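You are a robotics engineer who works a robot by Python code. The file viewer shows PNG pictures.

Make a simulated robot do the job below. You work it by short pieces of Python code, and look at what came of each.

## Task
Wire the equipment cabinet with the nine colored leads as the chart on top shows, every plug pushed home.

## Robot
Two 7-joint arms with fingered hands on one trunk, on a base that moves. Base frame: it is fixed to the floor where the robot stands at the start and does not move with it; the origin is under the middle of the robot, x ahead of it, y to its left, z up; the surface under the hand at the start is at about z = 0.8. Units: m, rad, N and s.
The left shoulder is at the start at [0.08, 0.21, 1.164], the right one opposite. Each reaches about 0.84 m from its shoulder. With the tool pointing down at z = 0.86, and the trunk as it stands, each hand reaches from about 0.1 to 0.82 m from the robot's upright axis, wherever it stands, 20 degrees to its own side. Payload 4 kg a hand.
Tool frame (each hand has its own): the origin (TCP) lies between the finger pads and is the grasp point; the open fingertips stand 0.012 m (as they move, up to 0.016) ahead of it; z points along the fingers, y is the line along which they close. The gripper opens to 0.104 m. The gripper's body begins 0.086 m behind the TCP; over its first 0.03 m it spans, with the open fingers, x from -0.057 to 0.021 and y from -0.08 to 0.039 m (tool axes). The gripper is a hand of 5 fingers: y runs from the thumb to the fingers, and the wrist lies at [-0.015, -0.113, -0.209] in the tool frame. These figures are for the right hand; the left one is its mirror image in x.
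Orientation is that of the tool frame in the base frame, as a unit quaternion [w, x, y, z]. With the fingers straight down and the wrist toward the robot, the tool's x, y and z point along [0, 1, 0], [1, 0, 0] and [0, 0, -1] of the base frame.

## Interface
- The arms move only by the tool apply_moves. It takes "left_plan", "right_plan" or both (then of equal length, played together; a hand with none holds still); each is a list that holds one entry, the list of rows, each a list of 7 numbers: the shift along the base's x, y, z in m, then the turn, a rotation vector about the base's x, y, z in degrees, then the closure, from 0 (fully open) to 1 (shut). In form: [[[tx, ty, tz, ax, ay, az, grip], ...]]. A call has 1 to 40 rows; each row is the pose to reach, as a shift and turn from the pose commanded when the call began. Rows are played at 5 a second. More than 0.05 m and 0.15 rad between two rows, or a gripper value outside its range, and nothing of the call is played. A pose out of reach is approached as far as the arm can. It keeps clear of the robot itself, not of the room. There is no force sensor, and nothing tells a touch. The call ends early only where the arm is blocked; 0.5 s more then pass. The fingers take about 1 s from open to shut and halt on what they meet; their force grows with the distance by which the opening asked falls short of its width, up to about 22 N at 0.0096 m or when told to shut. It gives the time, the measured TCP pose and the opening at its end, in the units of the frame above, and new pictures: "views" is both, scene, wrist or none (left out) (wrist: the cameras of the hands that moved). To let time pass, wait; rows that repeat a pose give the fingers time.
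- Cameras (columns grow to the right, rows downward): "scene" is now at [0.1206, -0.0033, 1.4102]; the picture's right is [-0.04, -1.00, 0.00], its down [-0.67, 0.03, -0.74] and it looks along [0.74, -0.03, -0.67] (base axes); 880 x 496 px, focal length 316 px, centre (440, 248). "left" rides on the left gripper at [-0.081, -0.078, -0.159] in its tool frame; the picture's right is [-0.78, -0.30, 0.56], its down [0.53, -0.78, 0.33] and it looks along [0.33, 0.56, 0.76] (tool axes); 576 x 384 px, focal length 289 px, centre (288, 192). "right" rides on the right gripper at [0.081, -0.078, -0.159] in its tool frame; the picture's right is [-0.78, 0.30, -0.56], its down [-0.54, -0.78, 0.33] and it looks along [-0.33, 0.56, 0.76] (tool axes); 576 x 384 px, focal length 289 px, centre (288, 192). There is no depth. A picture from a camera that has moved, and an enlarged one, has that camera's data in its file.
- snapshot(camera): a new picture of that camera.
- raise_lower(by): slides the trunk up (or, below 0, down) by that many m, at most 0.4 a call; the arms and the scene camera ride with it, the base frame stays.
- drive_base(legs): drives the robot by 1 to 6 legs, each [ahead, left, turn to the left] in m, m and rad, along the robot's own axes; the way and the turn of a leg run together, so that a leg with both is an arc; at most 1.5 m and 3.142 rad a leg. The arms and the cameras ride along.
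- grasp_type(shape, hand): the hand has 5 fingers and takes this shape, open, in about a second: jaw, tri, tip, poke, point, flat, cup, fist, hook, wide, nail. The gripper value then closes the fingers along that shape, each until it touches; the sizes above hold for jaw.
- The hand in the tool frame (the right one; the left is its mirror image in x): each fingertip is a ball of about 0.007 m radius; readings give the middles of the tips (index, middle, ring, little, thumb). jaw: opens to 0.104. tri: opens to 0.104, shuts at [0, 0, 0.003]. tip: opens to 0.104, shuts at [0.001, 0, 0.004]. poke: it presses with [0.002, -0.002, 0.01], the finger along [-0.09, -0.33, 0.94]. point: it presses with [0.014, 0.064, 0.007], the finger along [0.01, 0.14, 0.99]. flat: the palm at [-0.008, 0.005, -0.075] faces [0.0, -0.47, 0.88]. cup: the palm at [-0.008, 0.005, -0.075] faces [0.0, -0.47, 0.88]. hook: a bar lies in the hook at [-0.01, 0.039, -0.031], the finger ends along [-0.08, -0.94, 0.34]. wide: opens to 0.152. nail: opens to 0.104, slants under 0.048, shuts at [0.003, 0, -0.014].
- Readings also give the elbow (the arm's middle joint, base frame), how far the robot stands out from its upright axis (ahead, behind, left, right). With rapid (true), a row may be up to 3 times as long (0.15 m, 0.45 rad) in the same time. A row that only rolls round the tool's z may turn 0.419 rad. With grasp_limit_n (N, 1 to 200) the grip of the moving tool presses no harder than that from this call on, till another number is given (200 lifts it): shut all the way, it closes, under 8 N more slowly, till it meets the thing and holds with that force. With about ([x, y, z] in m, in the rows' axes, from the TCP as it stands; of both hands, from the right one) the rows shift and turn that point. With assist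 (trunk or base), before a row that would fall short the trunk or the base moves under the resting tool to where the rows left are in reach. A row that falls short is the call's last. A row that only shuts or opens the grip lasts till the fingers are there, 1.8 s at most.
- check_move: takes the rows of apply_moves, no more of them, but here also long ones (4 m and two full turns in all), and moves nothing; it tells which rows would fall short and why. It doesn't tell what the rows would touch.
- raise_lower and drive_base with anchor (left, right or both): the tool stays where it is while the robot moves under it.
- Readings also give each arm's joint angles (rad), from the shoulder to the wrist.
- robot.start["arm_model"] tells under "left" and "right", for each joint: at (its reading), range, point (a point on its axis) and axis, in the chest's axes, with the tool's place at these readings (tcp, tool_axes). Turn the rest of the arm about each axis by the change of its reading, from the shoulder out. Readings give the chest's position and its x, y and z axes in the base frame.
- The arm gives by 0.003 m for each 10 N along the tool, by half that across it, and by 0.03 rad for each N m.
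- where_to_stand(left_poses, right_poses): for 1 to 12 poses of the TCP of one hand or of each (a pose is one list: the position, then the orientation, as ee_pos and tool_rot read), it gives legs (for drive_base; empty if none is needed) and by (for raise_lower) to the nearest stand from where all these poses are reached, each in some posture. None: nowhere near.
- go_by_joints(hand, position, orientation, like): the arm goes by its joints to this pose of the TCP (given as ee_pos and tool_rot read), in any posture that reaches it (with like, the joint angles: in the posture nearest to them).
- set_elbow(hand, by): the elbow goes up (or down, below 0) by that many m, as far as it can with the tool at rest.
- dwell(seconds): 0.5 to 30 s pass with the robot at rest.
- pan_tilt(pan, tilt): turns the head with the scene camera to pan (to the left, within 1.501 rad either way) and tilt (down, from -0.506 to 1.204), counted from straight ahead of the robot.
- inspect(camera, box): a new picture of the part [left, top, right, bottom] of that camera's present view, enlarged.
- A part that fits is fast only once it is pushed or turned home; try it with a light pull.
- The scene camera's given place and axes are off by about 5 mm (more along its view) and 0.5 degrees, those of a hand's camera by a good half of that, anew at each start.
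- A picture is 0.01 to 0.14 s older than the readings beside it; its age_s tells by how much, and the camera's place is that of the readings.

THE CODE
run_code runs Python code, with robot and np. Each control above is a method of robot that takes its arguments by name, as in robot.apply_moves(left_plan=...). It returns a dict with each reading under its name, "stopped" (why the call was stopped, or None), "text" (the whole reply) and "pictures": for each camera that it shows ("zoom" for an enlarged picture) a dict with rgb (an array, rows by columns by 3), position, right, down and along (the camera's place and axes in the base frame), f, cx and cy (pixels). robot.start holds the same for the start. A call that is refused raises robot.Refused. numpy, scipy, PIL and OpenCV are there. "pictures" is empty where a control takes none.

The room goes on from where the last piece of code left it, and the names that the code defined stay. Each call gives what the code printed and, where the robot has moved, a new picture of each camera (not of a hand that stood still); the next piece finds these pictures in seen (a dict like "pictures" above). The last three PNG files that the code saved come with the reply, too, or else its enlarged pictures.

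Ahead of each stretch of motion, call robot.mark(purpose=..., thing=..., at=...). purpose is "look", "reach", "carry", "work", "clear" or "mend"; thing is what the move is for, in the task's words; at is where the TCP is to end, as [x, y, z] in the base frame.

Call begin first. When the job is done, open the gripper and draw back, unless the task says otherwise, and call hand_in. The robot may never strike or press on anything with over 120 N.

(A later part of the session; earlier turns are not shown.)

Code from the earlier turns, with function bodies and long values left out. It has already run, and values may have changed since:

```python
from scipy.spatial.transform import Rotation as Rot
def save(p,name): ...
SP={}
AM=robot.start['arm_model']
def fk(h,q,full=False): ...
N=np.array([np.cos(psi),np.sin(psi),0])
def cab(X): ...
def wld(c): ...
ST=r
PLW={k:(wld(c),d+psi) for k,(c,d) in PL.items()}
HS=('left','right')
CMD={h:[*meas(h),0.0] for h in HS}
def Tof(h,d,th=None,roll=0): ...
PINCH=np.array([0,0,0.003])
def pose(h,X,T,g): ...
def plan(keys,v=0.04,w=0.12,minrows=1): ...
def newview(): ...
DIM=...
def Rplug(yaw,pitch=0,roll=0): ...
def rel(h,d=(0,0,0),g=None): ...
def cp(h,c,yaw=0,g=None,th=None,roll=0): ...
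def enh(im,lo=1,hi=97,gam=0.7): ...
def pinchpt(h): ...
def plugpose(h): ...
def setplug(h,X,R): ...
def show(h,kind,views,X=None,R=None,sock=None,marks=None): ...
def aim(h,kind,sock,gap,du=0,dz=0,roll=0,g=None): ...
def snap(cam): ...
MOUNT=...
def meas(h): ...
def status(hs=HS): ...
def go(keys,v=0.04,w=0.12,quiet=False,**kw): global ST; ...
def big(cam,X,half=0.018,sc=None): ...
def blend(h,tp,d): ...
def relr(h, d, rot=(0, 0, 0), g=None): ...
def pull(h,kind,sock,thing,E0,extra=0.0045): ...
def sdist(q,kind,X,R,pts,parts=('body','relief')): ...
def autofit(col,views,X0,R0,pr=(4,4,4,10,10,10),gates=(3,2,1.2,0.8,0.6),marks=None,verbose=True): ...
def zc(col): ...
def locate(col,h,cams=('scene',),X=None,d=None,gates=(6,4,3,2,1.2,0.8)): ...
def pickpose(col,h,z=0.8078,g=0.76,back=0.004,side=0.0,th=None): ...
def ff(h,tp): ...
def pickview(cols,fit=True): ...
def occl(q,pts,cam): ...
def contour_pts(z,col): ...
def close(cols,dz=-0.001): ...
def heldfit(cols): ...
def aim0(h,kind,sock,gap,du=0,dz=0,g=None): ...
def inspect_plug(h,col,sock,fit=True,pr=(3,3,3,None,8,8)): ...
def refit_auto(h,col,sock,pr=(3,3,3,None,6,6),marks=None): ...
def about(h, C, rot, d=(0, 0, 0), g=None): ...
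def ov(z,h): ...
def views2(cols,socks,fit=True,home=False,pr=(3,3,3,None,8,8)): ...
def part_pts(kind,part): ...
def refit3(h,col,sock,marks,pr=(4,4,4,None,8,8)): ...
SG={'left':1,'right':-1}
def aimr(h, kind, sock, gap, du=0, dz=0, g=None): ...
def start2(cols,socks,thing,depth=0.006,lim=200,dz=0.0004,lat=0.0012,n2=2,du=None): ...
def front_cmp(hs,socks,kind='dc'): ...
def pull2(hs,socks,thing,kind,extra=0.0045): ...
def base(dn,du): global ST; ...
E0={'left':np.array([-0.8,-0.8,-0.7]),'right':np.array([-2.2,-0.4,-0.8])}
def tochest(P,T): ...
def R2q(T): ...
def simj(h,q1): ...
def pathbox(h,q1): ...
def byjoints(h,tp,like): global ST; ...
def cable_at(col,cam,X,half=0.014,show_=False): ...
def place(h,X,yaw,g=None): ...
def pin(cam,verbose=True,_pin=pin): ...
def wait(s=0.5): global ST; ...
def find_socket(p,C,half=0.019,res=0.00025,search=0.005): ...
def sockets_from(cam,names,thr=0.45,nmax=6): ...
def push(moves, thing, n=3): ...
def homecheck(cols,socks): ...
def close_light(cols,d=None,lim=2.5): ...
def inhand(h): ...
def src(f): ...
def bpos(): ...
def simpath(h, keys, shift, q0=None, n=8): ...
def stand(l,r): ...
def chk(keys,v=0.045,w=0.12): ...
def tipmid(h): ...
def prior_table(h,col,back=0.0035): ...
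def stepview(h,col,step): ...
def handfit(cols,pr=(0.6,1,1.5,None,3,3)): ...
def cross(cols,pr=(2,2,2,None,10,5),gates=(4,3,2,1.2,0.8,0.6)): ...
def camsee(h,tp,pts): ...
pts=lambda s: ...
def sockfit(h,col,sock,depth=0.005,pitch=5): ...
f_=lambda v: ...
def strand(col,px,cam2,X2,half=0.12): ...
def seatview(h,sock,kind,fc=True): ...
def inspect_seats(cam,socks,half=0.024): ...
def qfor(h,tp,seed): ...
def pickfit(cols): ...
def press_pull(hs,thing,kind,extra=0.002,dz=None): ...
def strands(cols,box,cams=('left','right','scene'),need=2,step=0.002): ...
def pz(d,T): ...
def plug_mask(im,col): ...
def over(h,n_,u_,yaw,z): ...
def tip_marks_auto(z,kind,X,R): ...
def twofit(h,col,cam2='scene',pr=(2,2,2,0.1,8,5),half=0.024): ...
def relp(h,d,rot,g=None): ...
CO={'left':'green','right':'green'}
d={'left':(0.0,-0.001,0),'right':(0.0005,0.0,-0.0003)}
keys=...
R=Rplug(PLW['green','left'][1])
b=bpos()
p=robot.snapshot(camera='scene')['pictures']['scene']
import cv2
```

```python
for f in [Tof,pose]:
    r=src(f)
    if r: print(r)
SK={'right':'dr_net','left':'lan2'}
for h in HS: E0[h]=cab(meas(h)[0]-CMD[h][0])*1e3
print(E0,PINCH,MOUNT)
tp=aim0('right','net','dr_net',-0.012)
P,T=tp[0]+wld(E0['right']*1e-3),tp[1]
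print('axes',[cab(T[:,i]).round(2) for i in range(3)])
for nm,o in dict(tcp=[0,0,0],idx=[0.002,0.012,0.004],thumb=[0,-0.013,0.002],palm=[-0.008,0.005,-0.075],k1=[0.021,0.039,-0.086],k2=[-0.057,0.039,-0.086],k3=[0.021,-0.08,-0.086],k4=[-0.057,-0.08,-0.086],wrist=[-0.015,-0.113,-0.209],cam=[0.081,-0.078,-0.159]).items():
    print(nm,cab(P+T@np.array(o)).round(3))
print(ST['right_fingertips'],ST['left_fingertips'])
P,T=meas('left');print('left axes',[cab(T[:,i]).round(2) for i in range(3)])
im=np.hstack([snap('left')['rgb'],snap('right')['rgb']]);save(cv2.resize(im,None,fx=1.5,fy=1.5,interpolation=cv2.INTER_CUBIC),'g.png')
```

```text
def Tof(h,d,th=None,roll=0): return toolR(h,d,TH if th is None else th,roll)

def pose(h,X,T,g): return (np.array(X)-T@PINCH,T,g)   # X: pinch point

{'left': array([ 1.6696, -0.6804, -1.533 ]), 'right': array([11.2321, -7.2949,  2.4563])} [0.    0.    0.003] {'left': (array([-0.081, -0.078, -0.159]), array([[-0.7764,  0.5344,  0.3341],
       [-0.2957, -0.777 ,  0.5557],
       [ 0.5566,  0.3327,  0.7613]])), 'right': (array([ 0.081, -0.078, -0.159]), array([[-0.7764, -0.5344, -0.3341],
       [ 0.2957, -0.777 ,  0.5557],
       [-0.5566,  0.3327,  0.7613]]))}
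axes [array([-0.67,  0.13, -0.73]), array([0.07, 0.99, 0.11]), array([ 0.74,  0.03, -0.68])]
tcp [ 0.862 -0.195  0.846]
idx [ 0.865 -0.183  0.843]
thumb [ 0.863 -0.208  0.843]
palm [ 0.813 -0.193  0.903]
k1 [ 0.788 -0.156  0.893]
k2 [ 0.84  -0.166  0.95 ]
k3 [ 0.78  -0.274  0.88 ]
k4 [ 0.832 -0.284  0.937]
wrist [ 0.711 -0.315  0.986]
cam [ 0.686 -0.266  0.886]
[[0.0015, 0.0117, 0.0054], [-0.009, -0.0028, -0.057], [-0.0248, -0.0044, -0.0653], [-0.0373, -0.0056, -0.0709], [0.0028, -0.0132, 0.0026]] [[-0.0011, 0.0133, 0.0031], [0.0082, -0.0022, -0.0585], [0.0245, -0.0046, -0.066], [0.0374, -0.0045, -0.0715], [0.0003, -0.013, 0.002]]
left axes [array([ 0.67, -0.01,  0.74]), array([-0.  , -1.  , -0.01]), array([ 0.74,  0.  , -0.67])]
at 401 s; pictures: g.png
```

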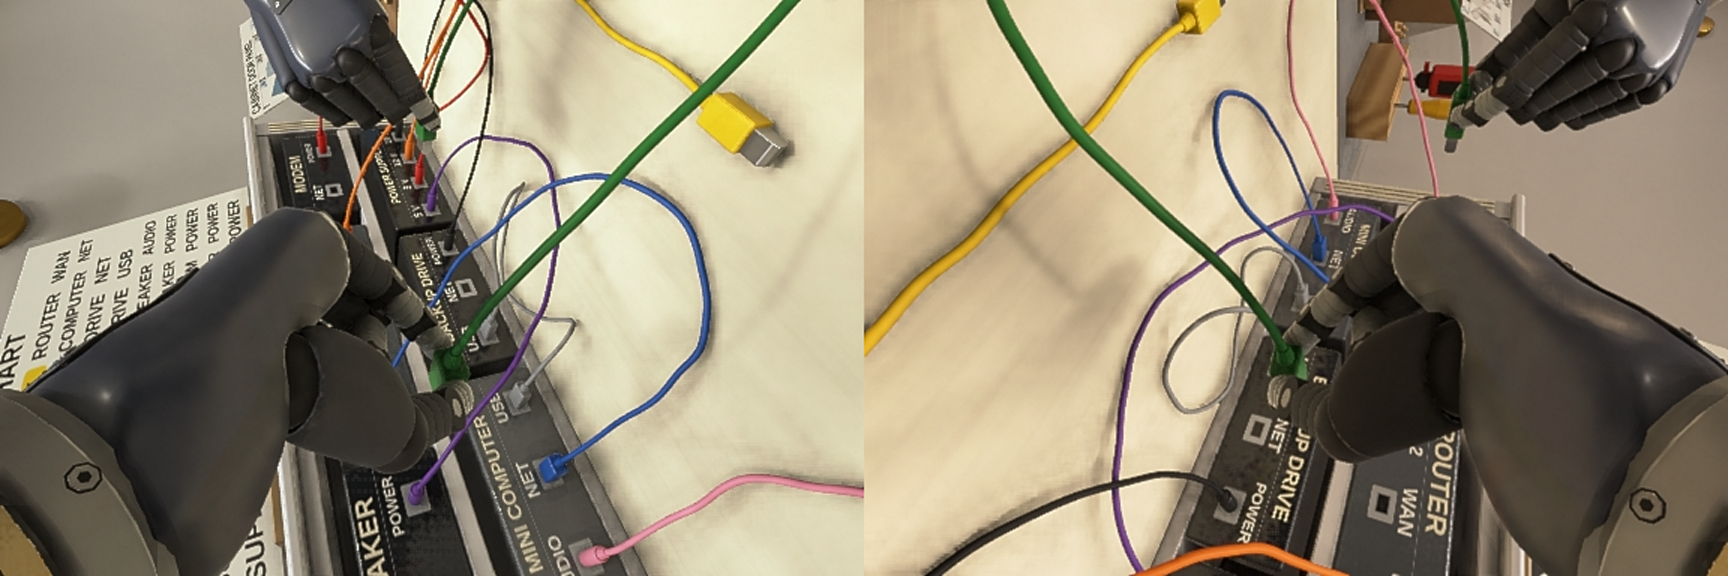

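```python
for c in ('left','right','scene'): 
    try: pin(c,False)
    except Exception as e: print(c,e)
o=strands(['blue','orange','purple'],[(0.64,0.86),(-0.36,0.04),(0.80,0.98)],need=3)
for col,g in o.items():
    print(col,len(g))
    for n0 in np.arange(0.64,0.86,0.02):
        s=g[(g[:,0]>=n0)&(g[:,0]<n0+0.02)]
        if len(s):
            from scipy.cluster.hierarchy import fclusterdata
            lab=fclusterdata(s,0.008,criterion='distance') if len(s)>1 else np.array([1])
            print('  n %.2f'%n0,[s[lab==k].mean(0)[1:].round(3).tolist() for k in np.unique(lab)])
a=big('right',wld([0.82,-0.18,0.82]),0.06);b=big('left',wld([0.82,-0.18,0.82]),0.06);c=big('scene',wld([0.82,-0.18,0.82]),0.06)
save(np.hstack([a['rgb'],b['rgb'],c['rgb']]),'g.png')
```

```text
blue 241
  n 0.68 [[-0.128, 0.855]]
  n 0.70 [[-0.128, 0.858]]
  n 0.82 [[0.012, 0.844]]
  n 0.84 [[0.012, 0.846]]
orange 104
  n 0.74 [[-0.288, 0.924]]
  n 0.76 [[-0.285, 0.937]]
  n 0.78 [[-0.284, 0.94]]
purple 51
  n 0.76 [[-0.021, 0.917]]
  n 0.78 [[-0.019, 0.919]]
at 401 s; pictures: g.png
```

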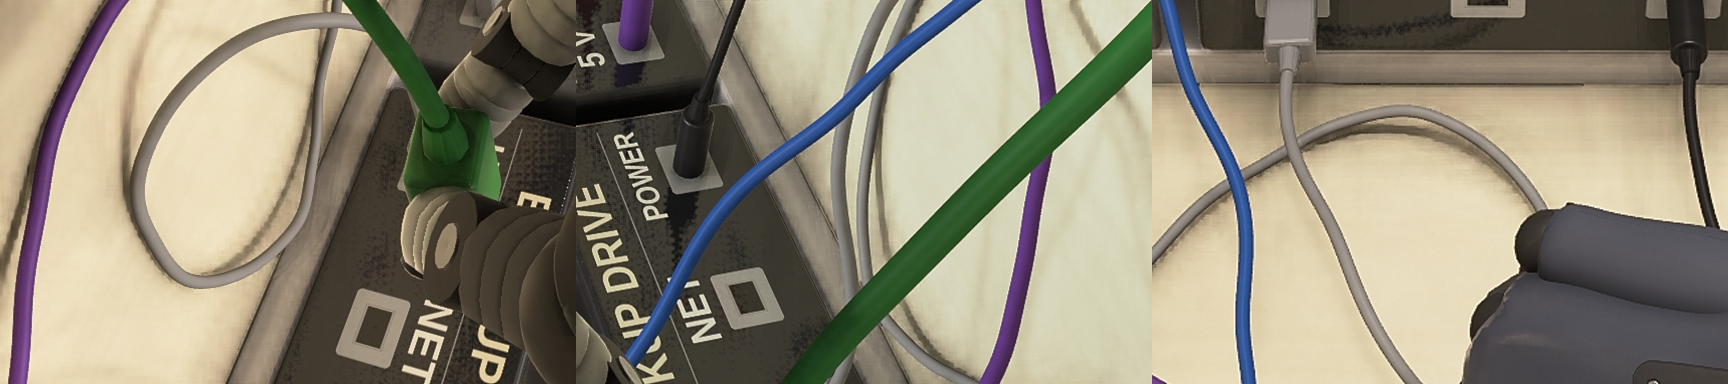

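```python
tp=aim0('right','net','dr_net',0.007,dz=0.0003)
Lw=ff('left',cp('left',(0.79,-0.035,0.99)))
keys=[{'right':blend('right',tp,(-0.085,0,0.03)),'left':blend('left',Lw,(-0.05,0.01,0))},{'right':blend('right',tp,(-0.025,0,0.003)),'left':blend('left',Lw,(-0.01,0,0))},{'right':tp,'left':Lw,'n':2}]
print(chk(keys))
robot.mark(purpose='carry',thing='green lead plug to the drive NET socket',at=tp[0].tolist())
go(keys,v=0.035)
views2({'right':'green'},SK)
```

```text
OK
left pinch [ 0.7896 -0.0346  0.9916] err mm [ 1.3 -0.3  0. ] deg [ 0.5  0.  -0.2] w 0.0158 idx [-1.1 13.3  3.1] th [  1.5 -13.4   1.7]
right pinch [ 0.8443 -0.1941  0.8462] err mm [10.  -6.3  4.1] deg [0.  0.2 0.1] w 0.0074 idx [ 1.3 11.1  4. ] th [ -1.9 -12.8   2.5]
right pinch [ 0.8449 -0.1948  0.8442] err mm [10.5 -6.9  2.1] deg [-0.   0.3  0.1] w 0.0074 idx [ 1.3 11.1  4. ] th [ -1.9 -12.8   2.5]
green fit [-0.1 -0.2 -0.9  1.6  0.3 -1.1] n [107, 83] sd [0.2 0.1 0.1 1.  0.5 0.7]
right end-socket mm [-7.9 -0.3 -1.3] angles [-1.  -0.6  1.5]
in hand [ 7.1  0.3 -2.4]
clock 403.3
at 403 s; pictures: scene, right, left, g.png
```

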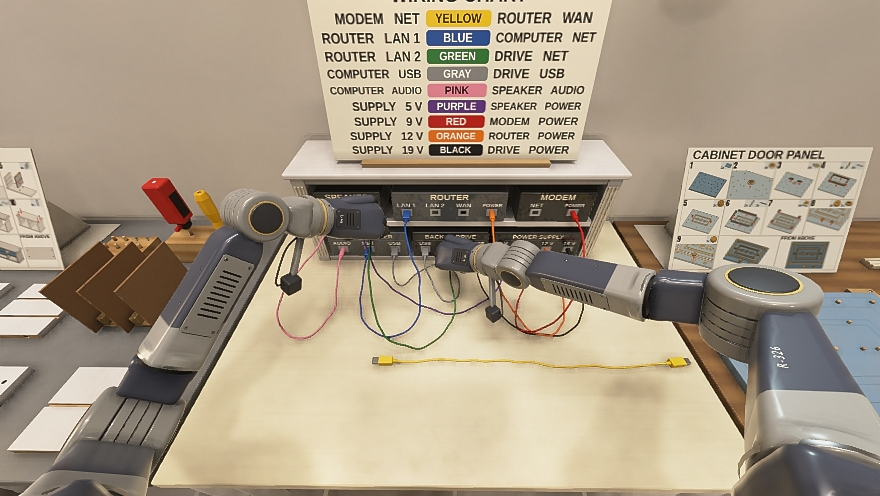

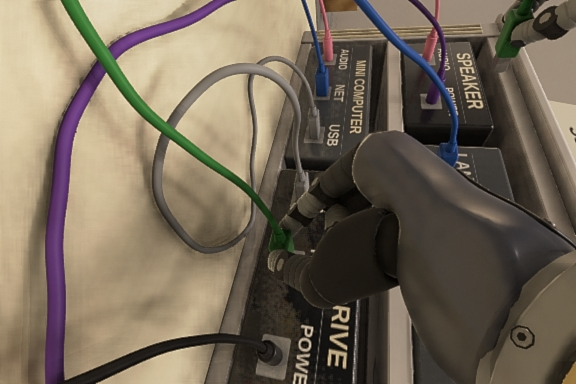

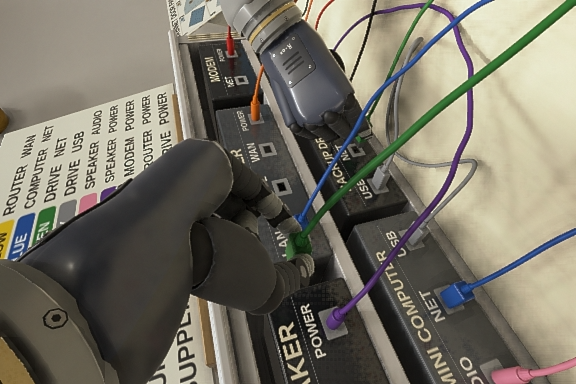

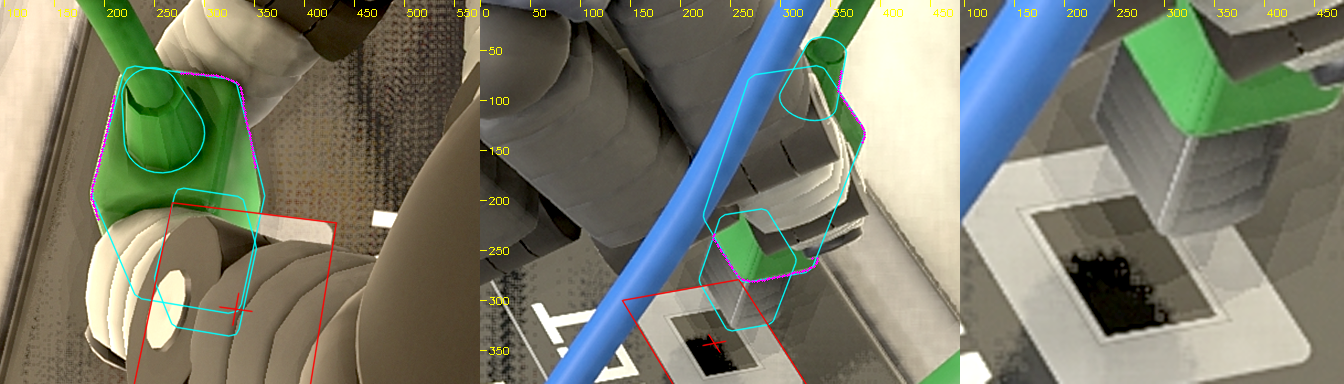

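```python
h='right'
E0[h]=cab(meas(h)[0]-CMD[h][0])*1e3
tp=aim(h,'net','dr_net',0.0015,0,0.0003)
robot.mark(purpose='work',thing='green lead plug into the drive NET socket',at=tp[0].tolist())
go([{h:tp,'n':2}],quiet=True)
views2({'right':'green'},SK)
```

```text
right pinch [ 0.8535 -0.1953  0.8464] err mm [12.7 -7.2  3. ] deg [0.1 0.3 0.1] w 0.0081 idx [ 1.3 11.1  4. ] th [  3.7 -13.4   2.9]
green fit [ -1.6  -0.8  -1.9  10.    1.8 -10.7] n [89, 59] sd [0.2 0.1 0.1 1.  0.6 0.9]
right end-socket mm [-1.3 -5.6 -2. ] angles [-10.4  -2.8   9.9]
in hand [ 5.6 -0.3 -4.2]
clock 404.3
at 404 s; pictures: scene, right, g.png
```

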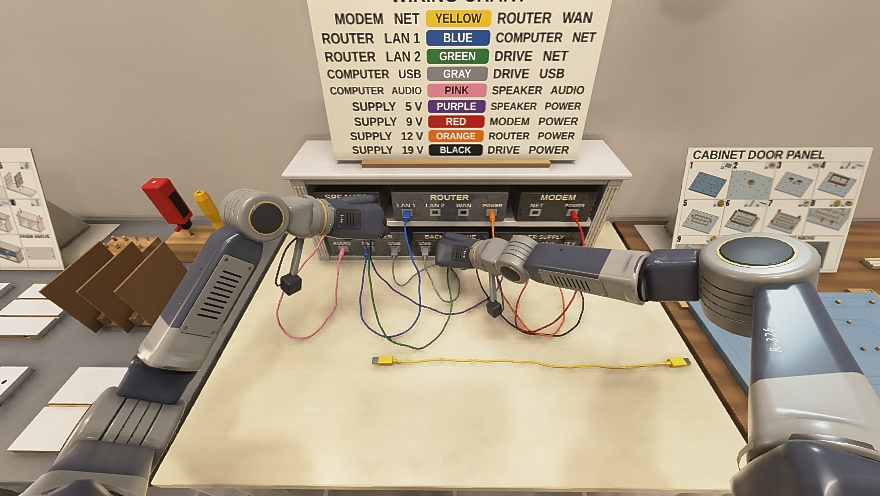

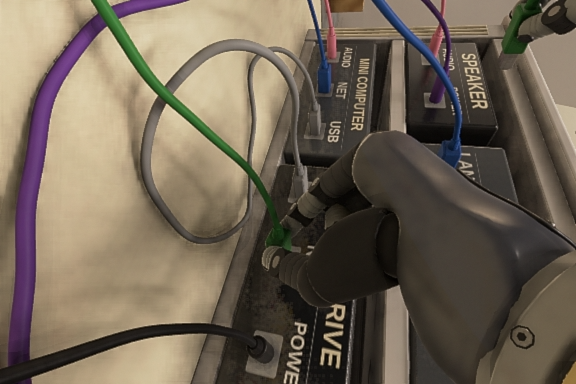

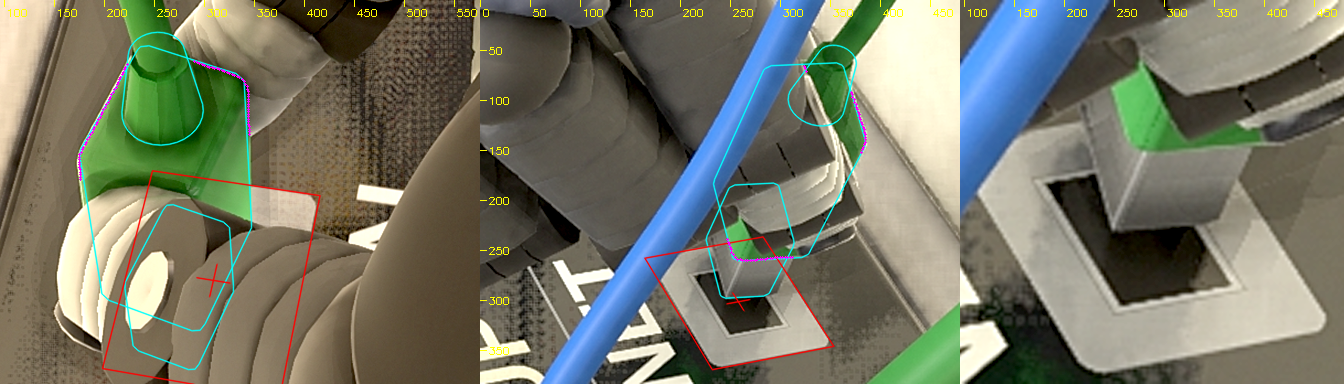

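```python
print(ST['right_joint angles'],np.array(AM['right']['range']).round(2).tolist())
tp=rel(h,(-0.005,0,0))
robot.mark(purpose='mend',thing='green lead plug at the drive NET socket',at=tp[0].tolist())
go([{h:tp,'n':2}],quiet=True)
views2({'right':'green'},SK,pr=(3,3,3,None,10,10))
print(ST['right_joint angles'])
```

```text
[0.412, 1.442, -2.021, 1.175, 1.314, -0.042, -0.682] [[-1.87, 1.87], [-1.15, 2.16], [-2.57, 2.57], [0.03, 2.57], [-2.86, 2.86], [-2.01, 2.01], [-3.0, 3.0]]
right pinch [ 0.8465 -0.1953  0.8456] err mm [10.8 -7.2  2.2] deg [0.1 0.4 0.1] w 0.008 idx [ 1.3 11.1  4. ] th [  3.2 -13.7   2.9]
green fit [-0.1  0.3  0.5 -0.5 -0.7  3. ] n [91, 75] sd [0.2 0.1 0.1 1.  0.6 0.8]
right end-socket mm [-8.1 -4.2 -1.7] angles [-7.6 -1.6  9.5]
in hand [ 5.5 -0.2 -3.7]
clock 405.2
[0.45, 1.382, -1.936, 1.206, 1.22, -0.105, -0.686]
at 405 s; pictures: scene, right, g.png
```

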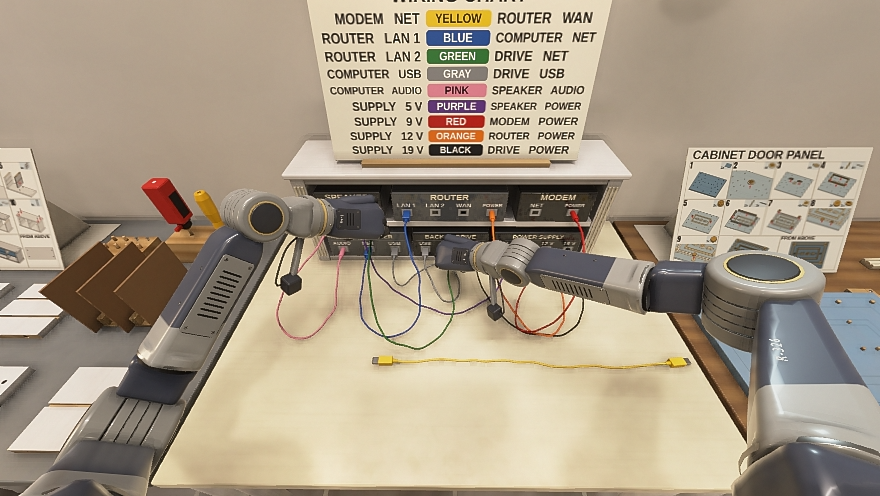

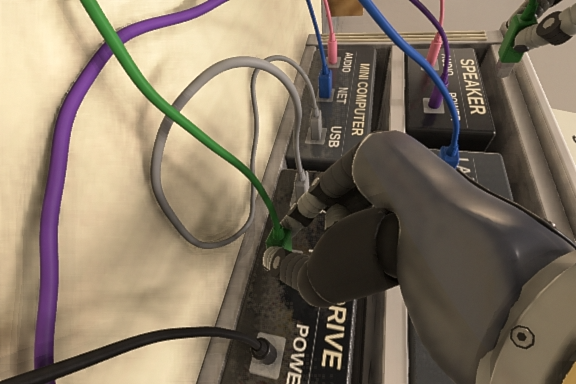

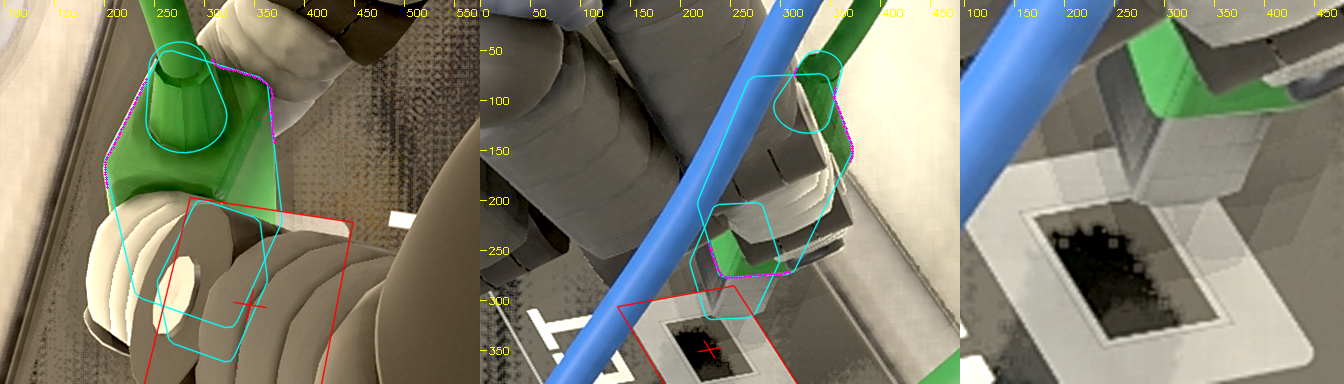

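```python
import time
for i in range(8):
    r=robot.snapshot(camera='right')
    print(r.get('clock'),np.array(r['right_fingertips'])[[0,4]].ravel()*1e3 if 'right_fingertips' in r else list(r.keys()), r.get('right_grip_width'))
    time.sleep(0.1)
save(r['pictures']['right']['rgb'],'g.png')
```

```text
None ['stopped', 'text', 'taken', 'pictures'] None
None ['stopped', 'text', 'taken', 'pictures'] None
None ['stopped', 'text', 'taken', 'pictures'] None
None ['stopped', 'text', 'taken', 'pictures'] None
None ['stopped', 'text', 'taken', 'pictures'] None
None ['stopped', 'text', 'taken', 'pictures'] None
None ['stopped', 'text', 'taken', 'pictures'] None
None ['stopped', 'text', 'taken', 'pictures'] None
at 405 s; pictures: g.png
```

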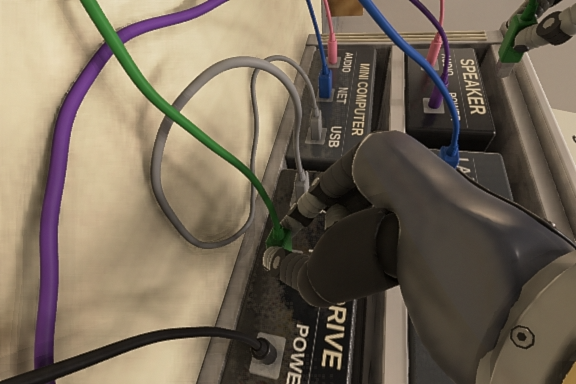

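```python
tp=aim(h,'net','dr_net',0.005,0,0.0003)
robot.mark(purpose='work',thing='green lead plug into the drive NET socket',at=tp[0].tolist())
go([{h:tp,'n':3}],quiet=True)
views2({'right':'green'},SK,pr=(3,3,3,None,10,10))
print(ST['right_joint angles'])
```

```text
right pinch [ 0.8486 -0.1937  0.8471] err mm [10.1 -6.3  2.6] deg [ 0.4  0.7 -0.2] w 0.0072 idx [0.8 9.6 3.4] th [  0.2 -14.    2.4]
green fit [ 1.5  0.8  0.9 -6.1 -0.7  6.5] n [101, 58] sd [0.2 0.1 0.1 1.1 0.6 1.1]
right end-socket mm [-4.3  4.6  1.6] angles [ 6.3  0.1 -5.7]
in hand [ 7.1  0.8 -2.7]
clock 406.3
[0.197, 1.723, -2.487, 1.159, 1.213, 0.18, -0.251]
at 406 s; pictures: scene, right, g.png
```

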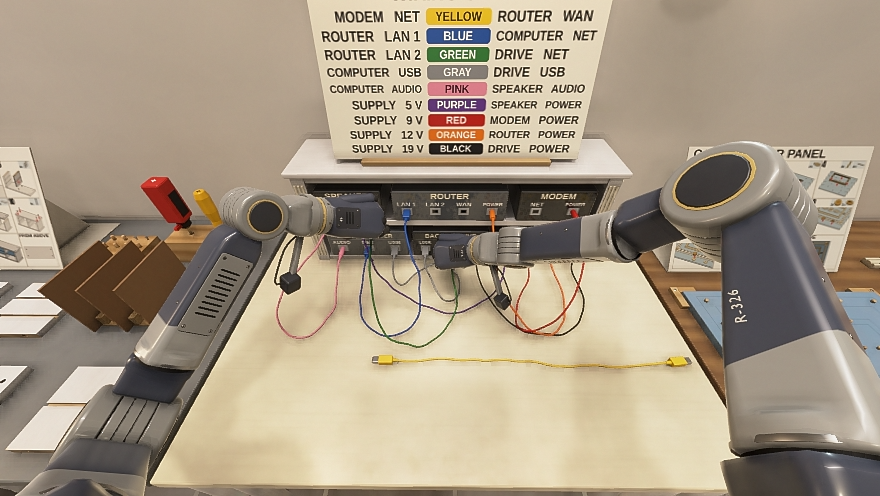

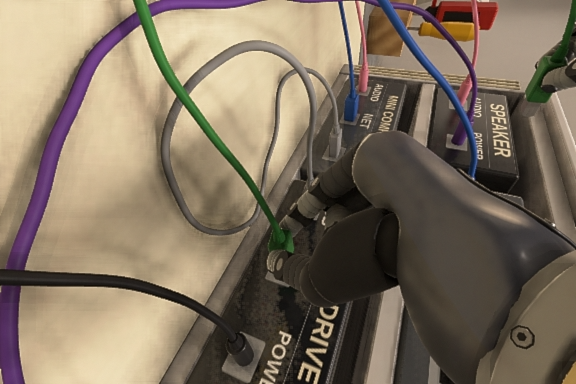

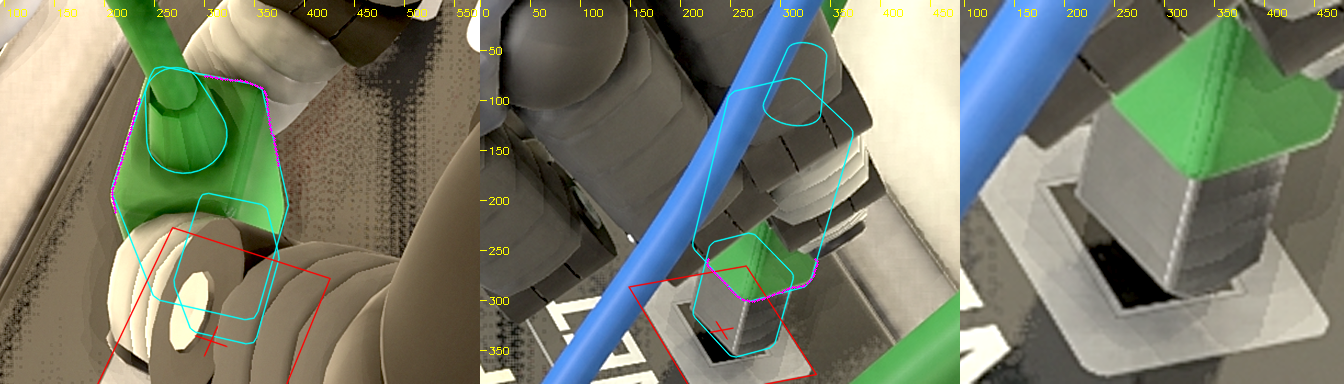

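```python
ims=[]
for i in range(4):
    ST=robot.dwell(seconds=0.5);newview();status([h]);X,R=plugpose(h);ims.append(big(h,X,0.02)['rgb'][:,96:480])
save(np.hstack(ims),'g.png');print(ST['text'])
```

```text
right pinch [ 0.8482 -0.1939  0.8485] err mm [ 9.7 -6.5  4. ] deg [ 0.5  0.7 -0.2] w 0.0075 idx [0.8 9.6 3.4] th [  0.2 -14.    2.4]
right pinch [ 0.8482 -0.1939  0.8484] err mm [ 9.7 -6.5  3.9] deg [ 0.5  0.7 -0.2] w 0.0075 idx [ 0.7 11.   3.2] th [  0.9 -14.7   3.1]
right pinch [ 0.8482 -0.1939  0.8484] err mm [ 9.7 -6.5  3.9] deg [ 0.5  0.7 -0.2] w 0.0075 idx [ 0.7 11.   3.2] th [  0.9 -14.7   3.1]
right pinch [ 0.8482 -0.1939  0.8484] err mm [ 9.7 -6.5  3.9] deg [ 0.5  0.7 -0.2] w 0.0075 idx [ 0.7 11.   3.2] th [  0.9 -14.7   3.1]
clock: 408.3
left_ee_pos: [0.7851, 0.073, 0.9932]
left_tool_rot: [-0.031, 0.905, 0.059, 0.42]
left_grip_width: 0.0167
left_shape: tip
left_fingertips: [[-0.0011, 0.0133, 0.0031], [0.0082, -0.0022, -0.0585], [0.0245, -0.0046, -0.066], [0.0374, -0.0045, -0.0715], [-0.0018, -0.0136, 0.0028]]
left_joint angles: [0.721, 0.976, -0.944, 1.606, 1.176, -1.11, -1.398]
left_elbow: [0.3842, 0.2635, 0.977]
right_ee_pos: [0.8645, -0.0747, 0.8508]
right_tool_rot: [0.407, -0.117, 0.906, 0.012]
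right_grip_width: 0.0075
right_shape: tip
right_fingertips: [[0.0007, 0.011, 0.0032], [-0.009, -0.0028, -0.057], [-0.0248, -0.0044, -0.0653], [-0.0373, -0.0056, -0.0709], [0.0009, -0.0147, 0.0031]]
right_joint angles: [0.197, 1.721, -2.487, 1.159, 1.213, 0.178, -0.253]
right_elbow: [0.6004, -0.3728, 1.2172]
trunk travel left (down, up): [-0.534, 0.306]
robot x, y, heading: [0.1957, -0.1547, 0.153]
stands out: [0.689, 0.27, 0.457, 0.352]
chest position: [0.1984, -0.1532, 1.1562]
chest axes: [[0.9878, 0.1556, -0.0033], [-0.1556, 0.9878, -0.0004], [0.0032, 0.0009, 1.0]]
head pan, tilt: [0.0, 0.752]
at 408 s; pictures: scene, g.png
```

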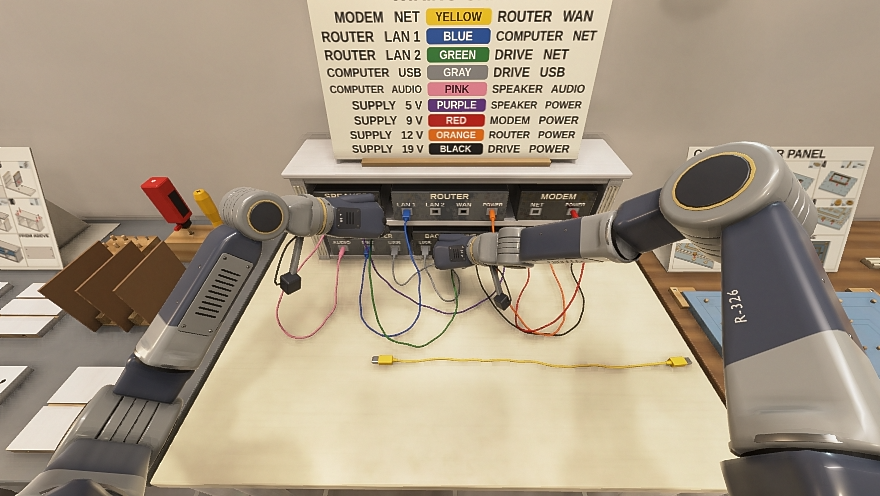

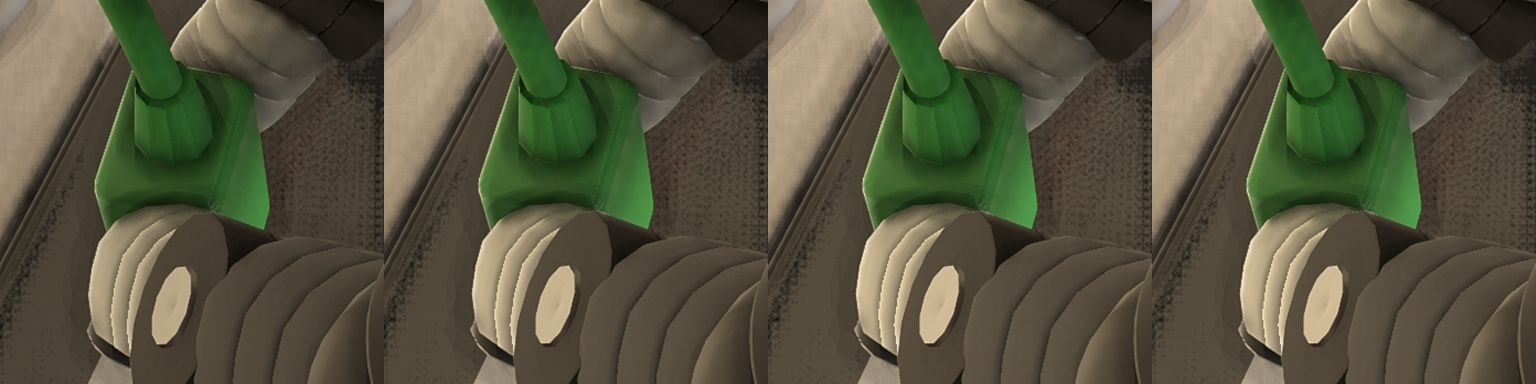

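```python
views2({'right':'green'},SK,pr=(3,3,3,None,10,10))
def jac(h,q):
    P0,T0=fk(h,q);J=[]
    for i in range(7):
        d=np.zeros(7);d[i]=1e-4;P,T=fk(h,q+d);J.append(np.r_[(P-P0)/1e-4,Rot.from_matrix(T@T0.T).as_rotvec()/1e-4*0.2])
    return np.array(J).T
tp=aim(h,'net','dr_net',0.005,0,0.0003);tq=(tp[0]+meas(h)[0]-CMD[h][0],tp[1])
A=np.array(ST['chest axes']).T
for seed in [ST['right_joint angles'],[0.45,1.382,-1.936,1.206,1.22,-0.105,-0.686],[0.6,1.0,-1.4,1.3,1.0,-0.5,-1.0],[0.721,0.976,-0.944,1.606,1.176,-1.11,-1.398],[0.6,0.6,-0.6,1.3,0.6,-0.9,-1.2]]:
    q,e=qfor(h,tq,seed);J=jac(h,q);print(q.round(2),round(e,4),np.linalg.svd(J)[1].round(3),'dq per cm',(np.linalg.pinv(J)@np.r_[A.T@N*0.01,0,0,0]).round(3))
```

```text
right pinch [ 0.8484 -0.1936  0.8469] err mm [ 9.9 -6.2  2.4] deg [ 0.4  0.7 -0.2] w 0.0075 idx [ 0.7 11.   3.2] th [  0.9 -14.7   3.1]
green fit [-0.4  0.  -0.3  0.9  0.4 -0.6] n [104, 54] sd [0.2 0.1 0.1 1.1 0.6 1. ]
right end-socket mm [-4.9  4.3  0.9] angles [ 5.6 -0.2 -4.8]
in hand [ 6.7  0.8 -3. ]
clock 408.3
[ 0.18  1.72 -2.54  1.18  1.82  0.24 -0.73] 0.0 [0.906 0.813 0.334 0.183 0.129 0.018] dq per cm [-0.    -0.021  0.019 -0.051 -0.135 -0.021  0.12 ]
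[ 0.4   1.46 -2.03  1.18  1.32 -0.09 -0.73] 0.0 [0.902 0.757 0.344 0.181 0.13  0.011] dq per cm [-0.065  0.087 -0.143 -0.05   0.213  0.102 -0.057]
[ 0.46  1.06 -1.42  1.18  1.15 -0.49 -1.21] 0.0 [0.867 0.746 0.343 0.175 0.122 0.038] dq per cm [-0.026  0.015  0.01  -0.05   0.057  0.009 -0.052]
[ 0.37  0.85 -1.03  1.18  0.98 -0.69 -1.4 ] 0.0 [0.857 0.762 0.331 0.168 0.119 0.054] dq per cm [-0.023  0.025  0.01  -0.05   0.037  0.013 -0.03 ]
[ 0.24  0.74 -0.73  1.18  0.86 -0.8  -1.53] 0.0 [0.873 0.764 0.318 0.165 0.121 0.064] dq per cm [-0.017  0.03   0.007 -0.05   0.028  0.014 -0.022]
at 408 s; pictures: g.png
```

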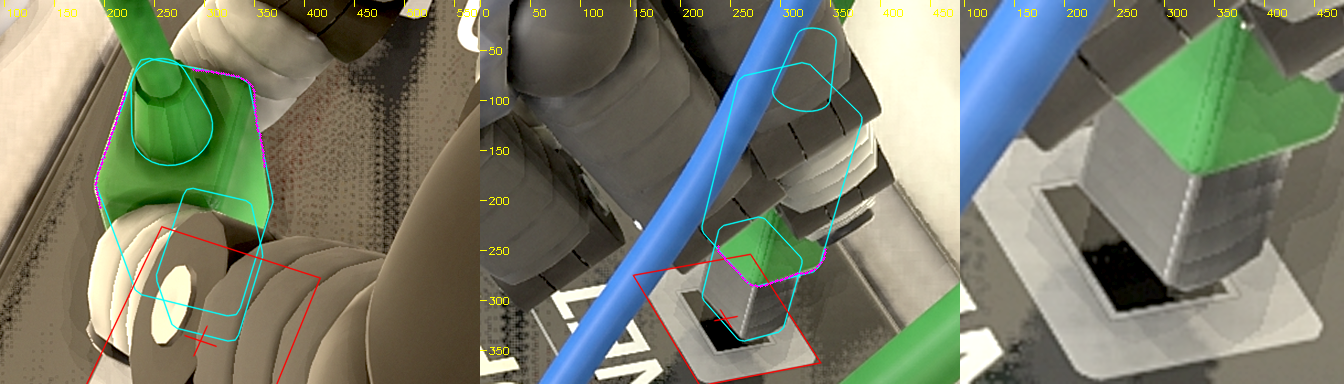

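```python
tp=aim(h,'net','dr_net',0.010,0,0.0003)
robot.mark(purpose='mend',thing='green lead plug at the drive NET socket',at=tp[0].tolist())
go([{h:tp,'n':3}]);print(ST['right_joint angles'],ST['right_elbow'])
by=max(-0.2,1.0-ST['right_elbow'][2])
ST=robot.set_elbow(hand='right',by=float(by));newview();print(ST['stopped'],ST['right_joint angles'],cab(np.array(ST['right_elbow'])))
views2({'right':'green'},SK,pr=(3,3,3,None,10,10))
```

```text
right pinch [ 0.8436 -0.1952  0.8466] err mm [10.3 -6.4  2.8] deg [0.  0.1 0. ] w 0.0075 idx [ 0.8 10.1  3.4] th [  1.  -12.8   2.8]
[0.414, 1.464, -2.021, 1.222, 1.119, -0.108, -0.546] [0.5901, -0.444, 1.1326]
None [0.483, 1.077, -1.475, 1.22, 1.126, -0.469, -1.141] [ 0.4843 -0.5248  1.0141]
right pinch [ 0.843  -0.1953  0.8459] err mm [ 9.8 -6.5  2.1] deg [-0.   0.1  0. ] w 0.0076 idx [ 0.8 10.1  3.4] th [  1.  -12.8   2.8]
green fit [-0.   0.1  0.  -0.4 -0.5 -0.6] n [93, 51] sd [0.3 0.1 0.2 1.1 0.7 1.4]
right end-socket mm [-10.1  -0.5   0.6] angles [-0.5  1.1 -0.9]
in hand [ 6.7  0.4 -2.9]
clock 410.9
at 411 s; pictures: scene, right, g.png
```

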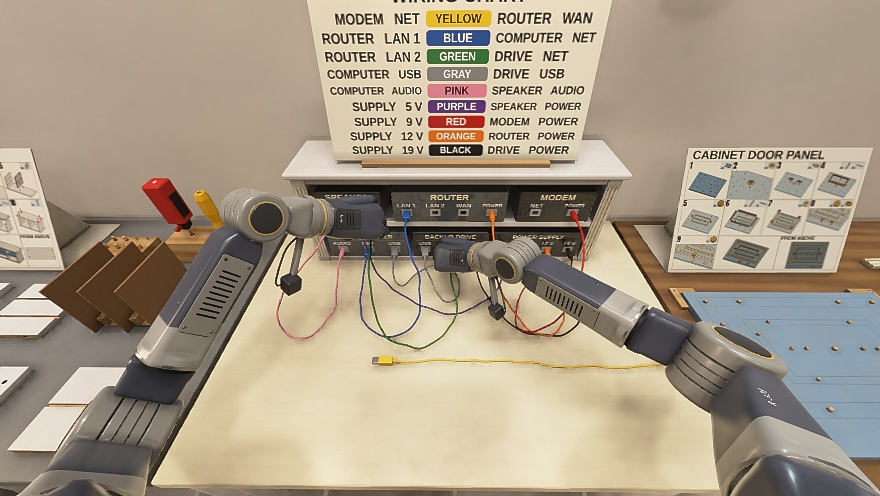

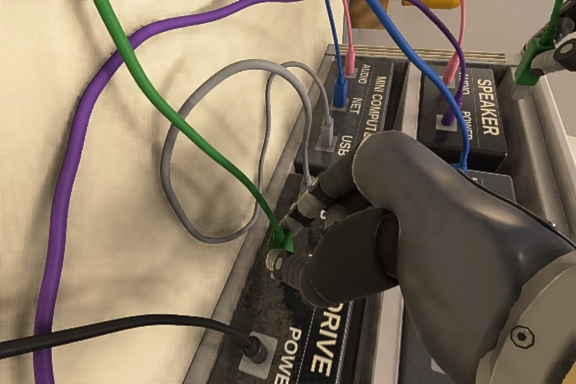

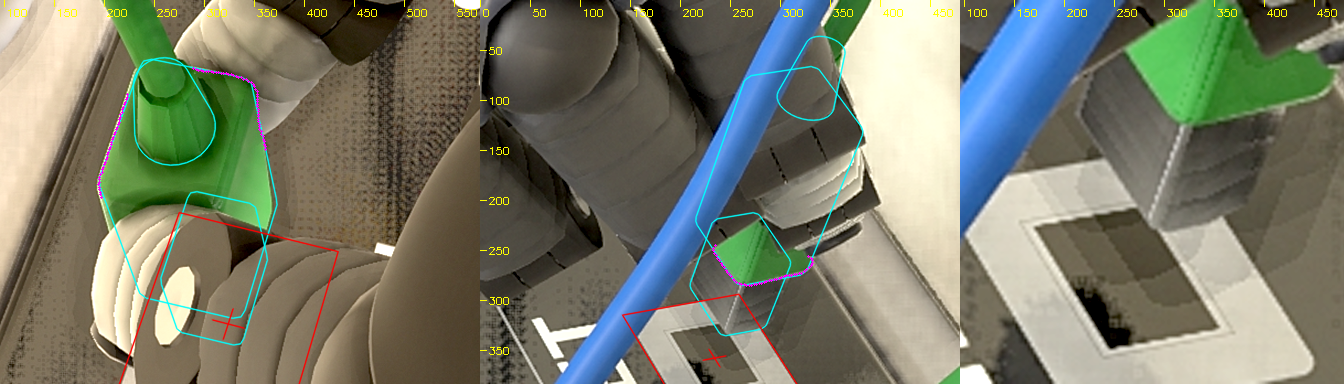

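```python
tp=rel(h,(0.007,0.0008,-0.0002))
robot.mark(purpose='work',thing='green lead plug into the drive NET socket',at=tp[0].tolist())
go([{h:tp,'n':2}],quiet=True);print(ST['right_joint angles'])
views2({'right':'green'},SK,pr=(3,3,3,None,6,6))
z=big('left',SP['dr_net']-0.004*N,0.014);X,R=plugpose(h)
a=show(h,'net',[z],X,R,sock='dr_net');b=enh(z['rgb'])
save(cv2.resize(np.hstack([a,b]),None,fx=1.5,fy=1.5,interpolation=cv2.INTER_CUBIC),'a.png')
```

```text
[0.463, 1.089, -1.468, 1.187, 1.162, -0.463, -1.171]
right pinch [ 0.8504 -0.194   0.8473] err mm [10.1 -6.   3.6] deg [-0.   0.2  0.1] w 0.0076 idx [ 0.8 10.1  3.4] th [  1.  -12.8   2.8]
green fit [-0.2 -0.  -0.1  1.2  1.1  0.2] n [95, 67] sd [0.2 0.1 0.1 1.  0.5 0.8]
right end-socket mm [-2.9  1.   1.3] angles [-0.1 -0.   0.3]
in hand [ 6.6  0.4 -3.1]
clock 411.8
at 412 s; pictures: scene, right, g.png, a.png
```

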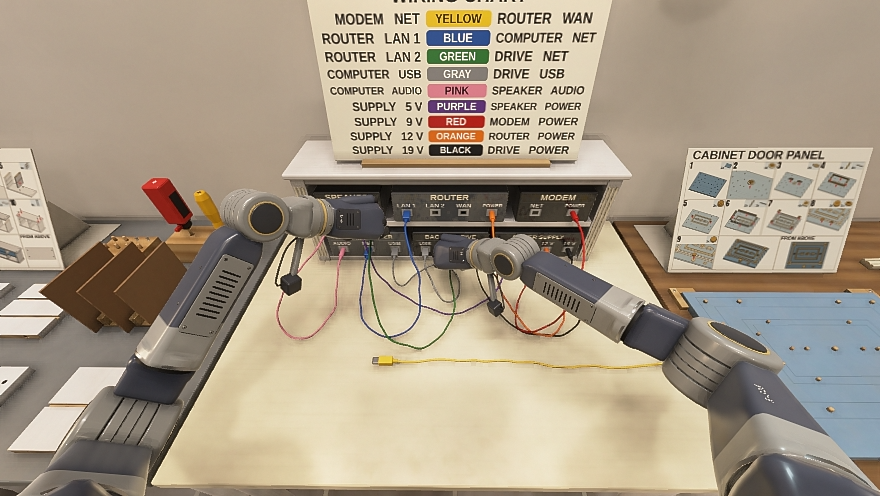

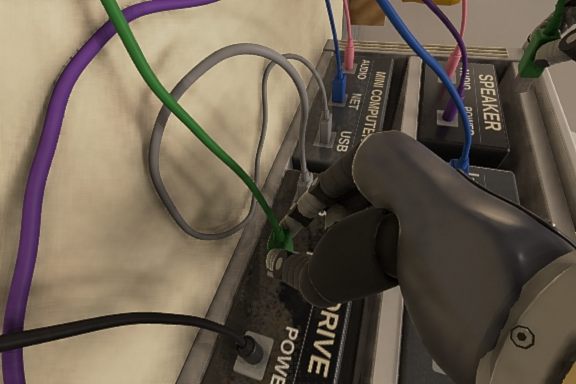

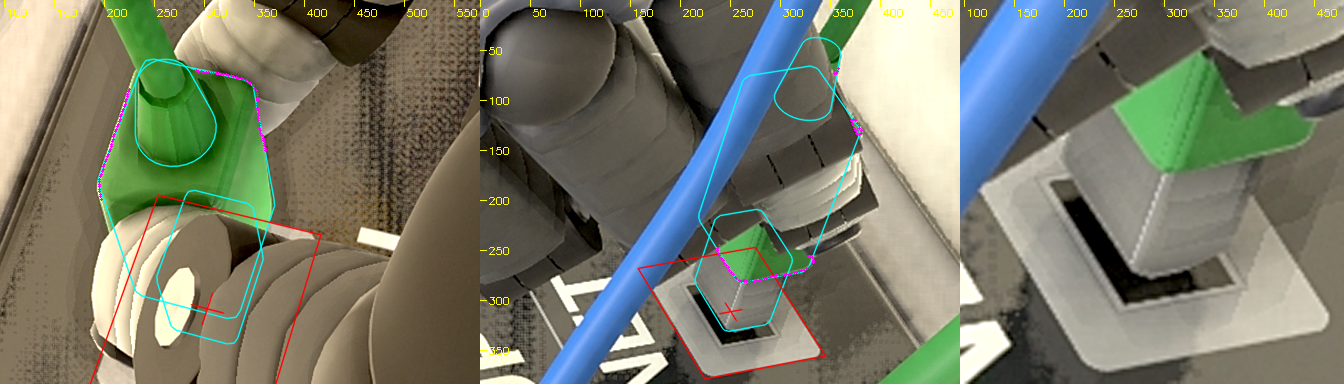

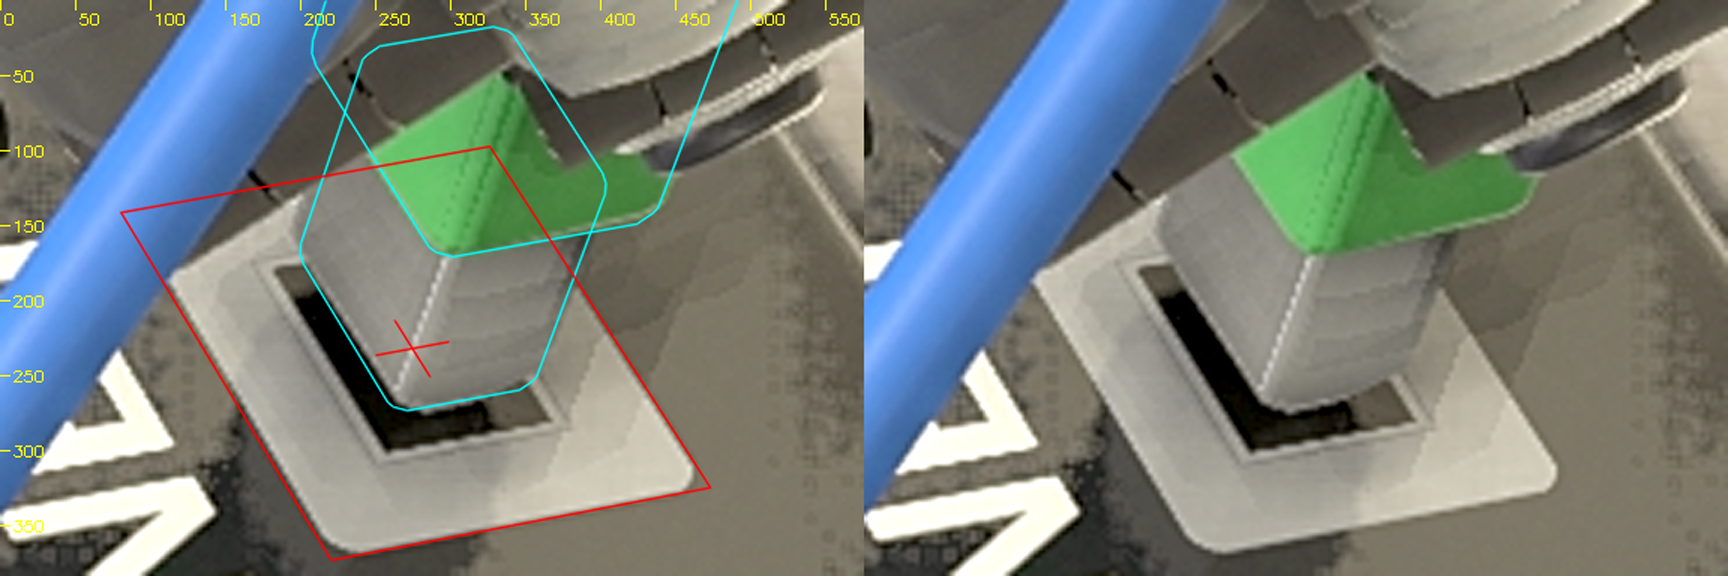

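```python
keys=[{h:rel(h,(0.0015,-0.0007,-0.0009)),'n':1},{h:rel(h,(0.0085,-0.0007,-0.0009)),'n':3}]
robot.mark(purpose='work',thing='green lead plug into the drive NET socket',at=keys[-1][h][0].tolist())
go(keys,quiet=True);print(ST['right_joint angles'])
views2({'right':'green'},SK,pr=(3,3,3,None,8,8))
```

```text
[0.445, 1.094, -1.463, 1.147, 1.218, -0.457, -1.225]
right pinch [ 0.8544 -0.1929  0.8452] err mm [ 5.6 -4.1  2.4] deg [0.1 0.3 0.3] w 0.0075 idx [ 0.5 10.3  3.6] th [  3.8 -13.8   2.1]
green fit [-1.8 -0.2 -0.7  4.8 -2.4 -6.8] n [98, 73] sd [0.2 0.1 0.1 1.1 0.6 0.7]
right end-socket mm [-0.9 -1.  -0.6] angles [-6.9  1.9  5.3]
in hand [ 4.8  0.3 -3.7]
clock 413.1
at 413 s; pictures: scene, right, g.png
```

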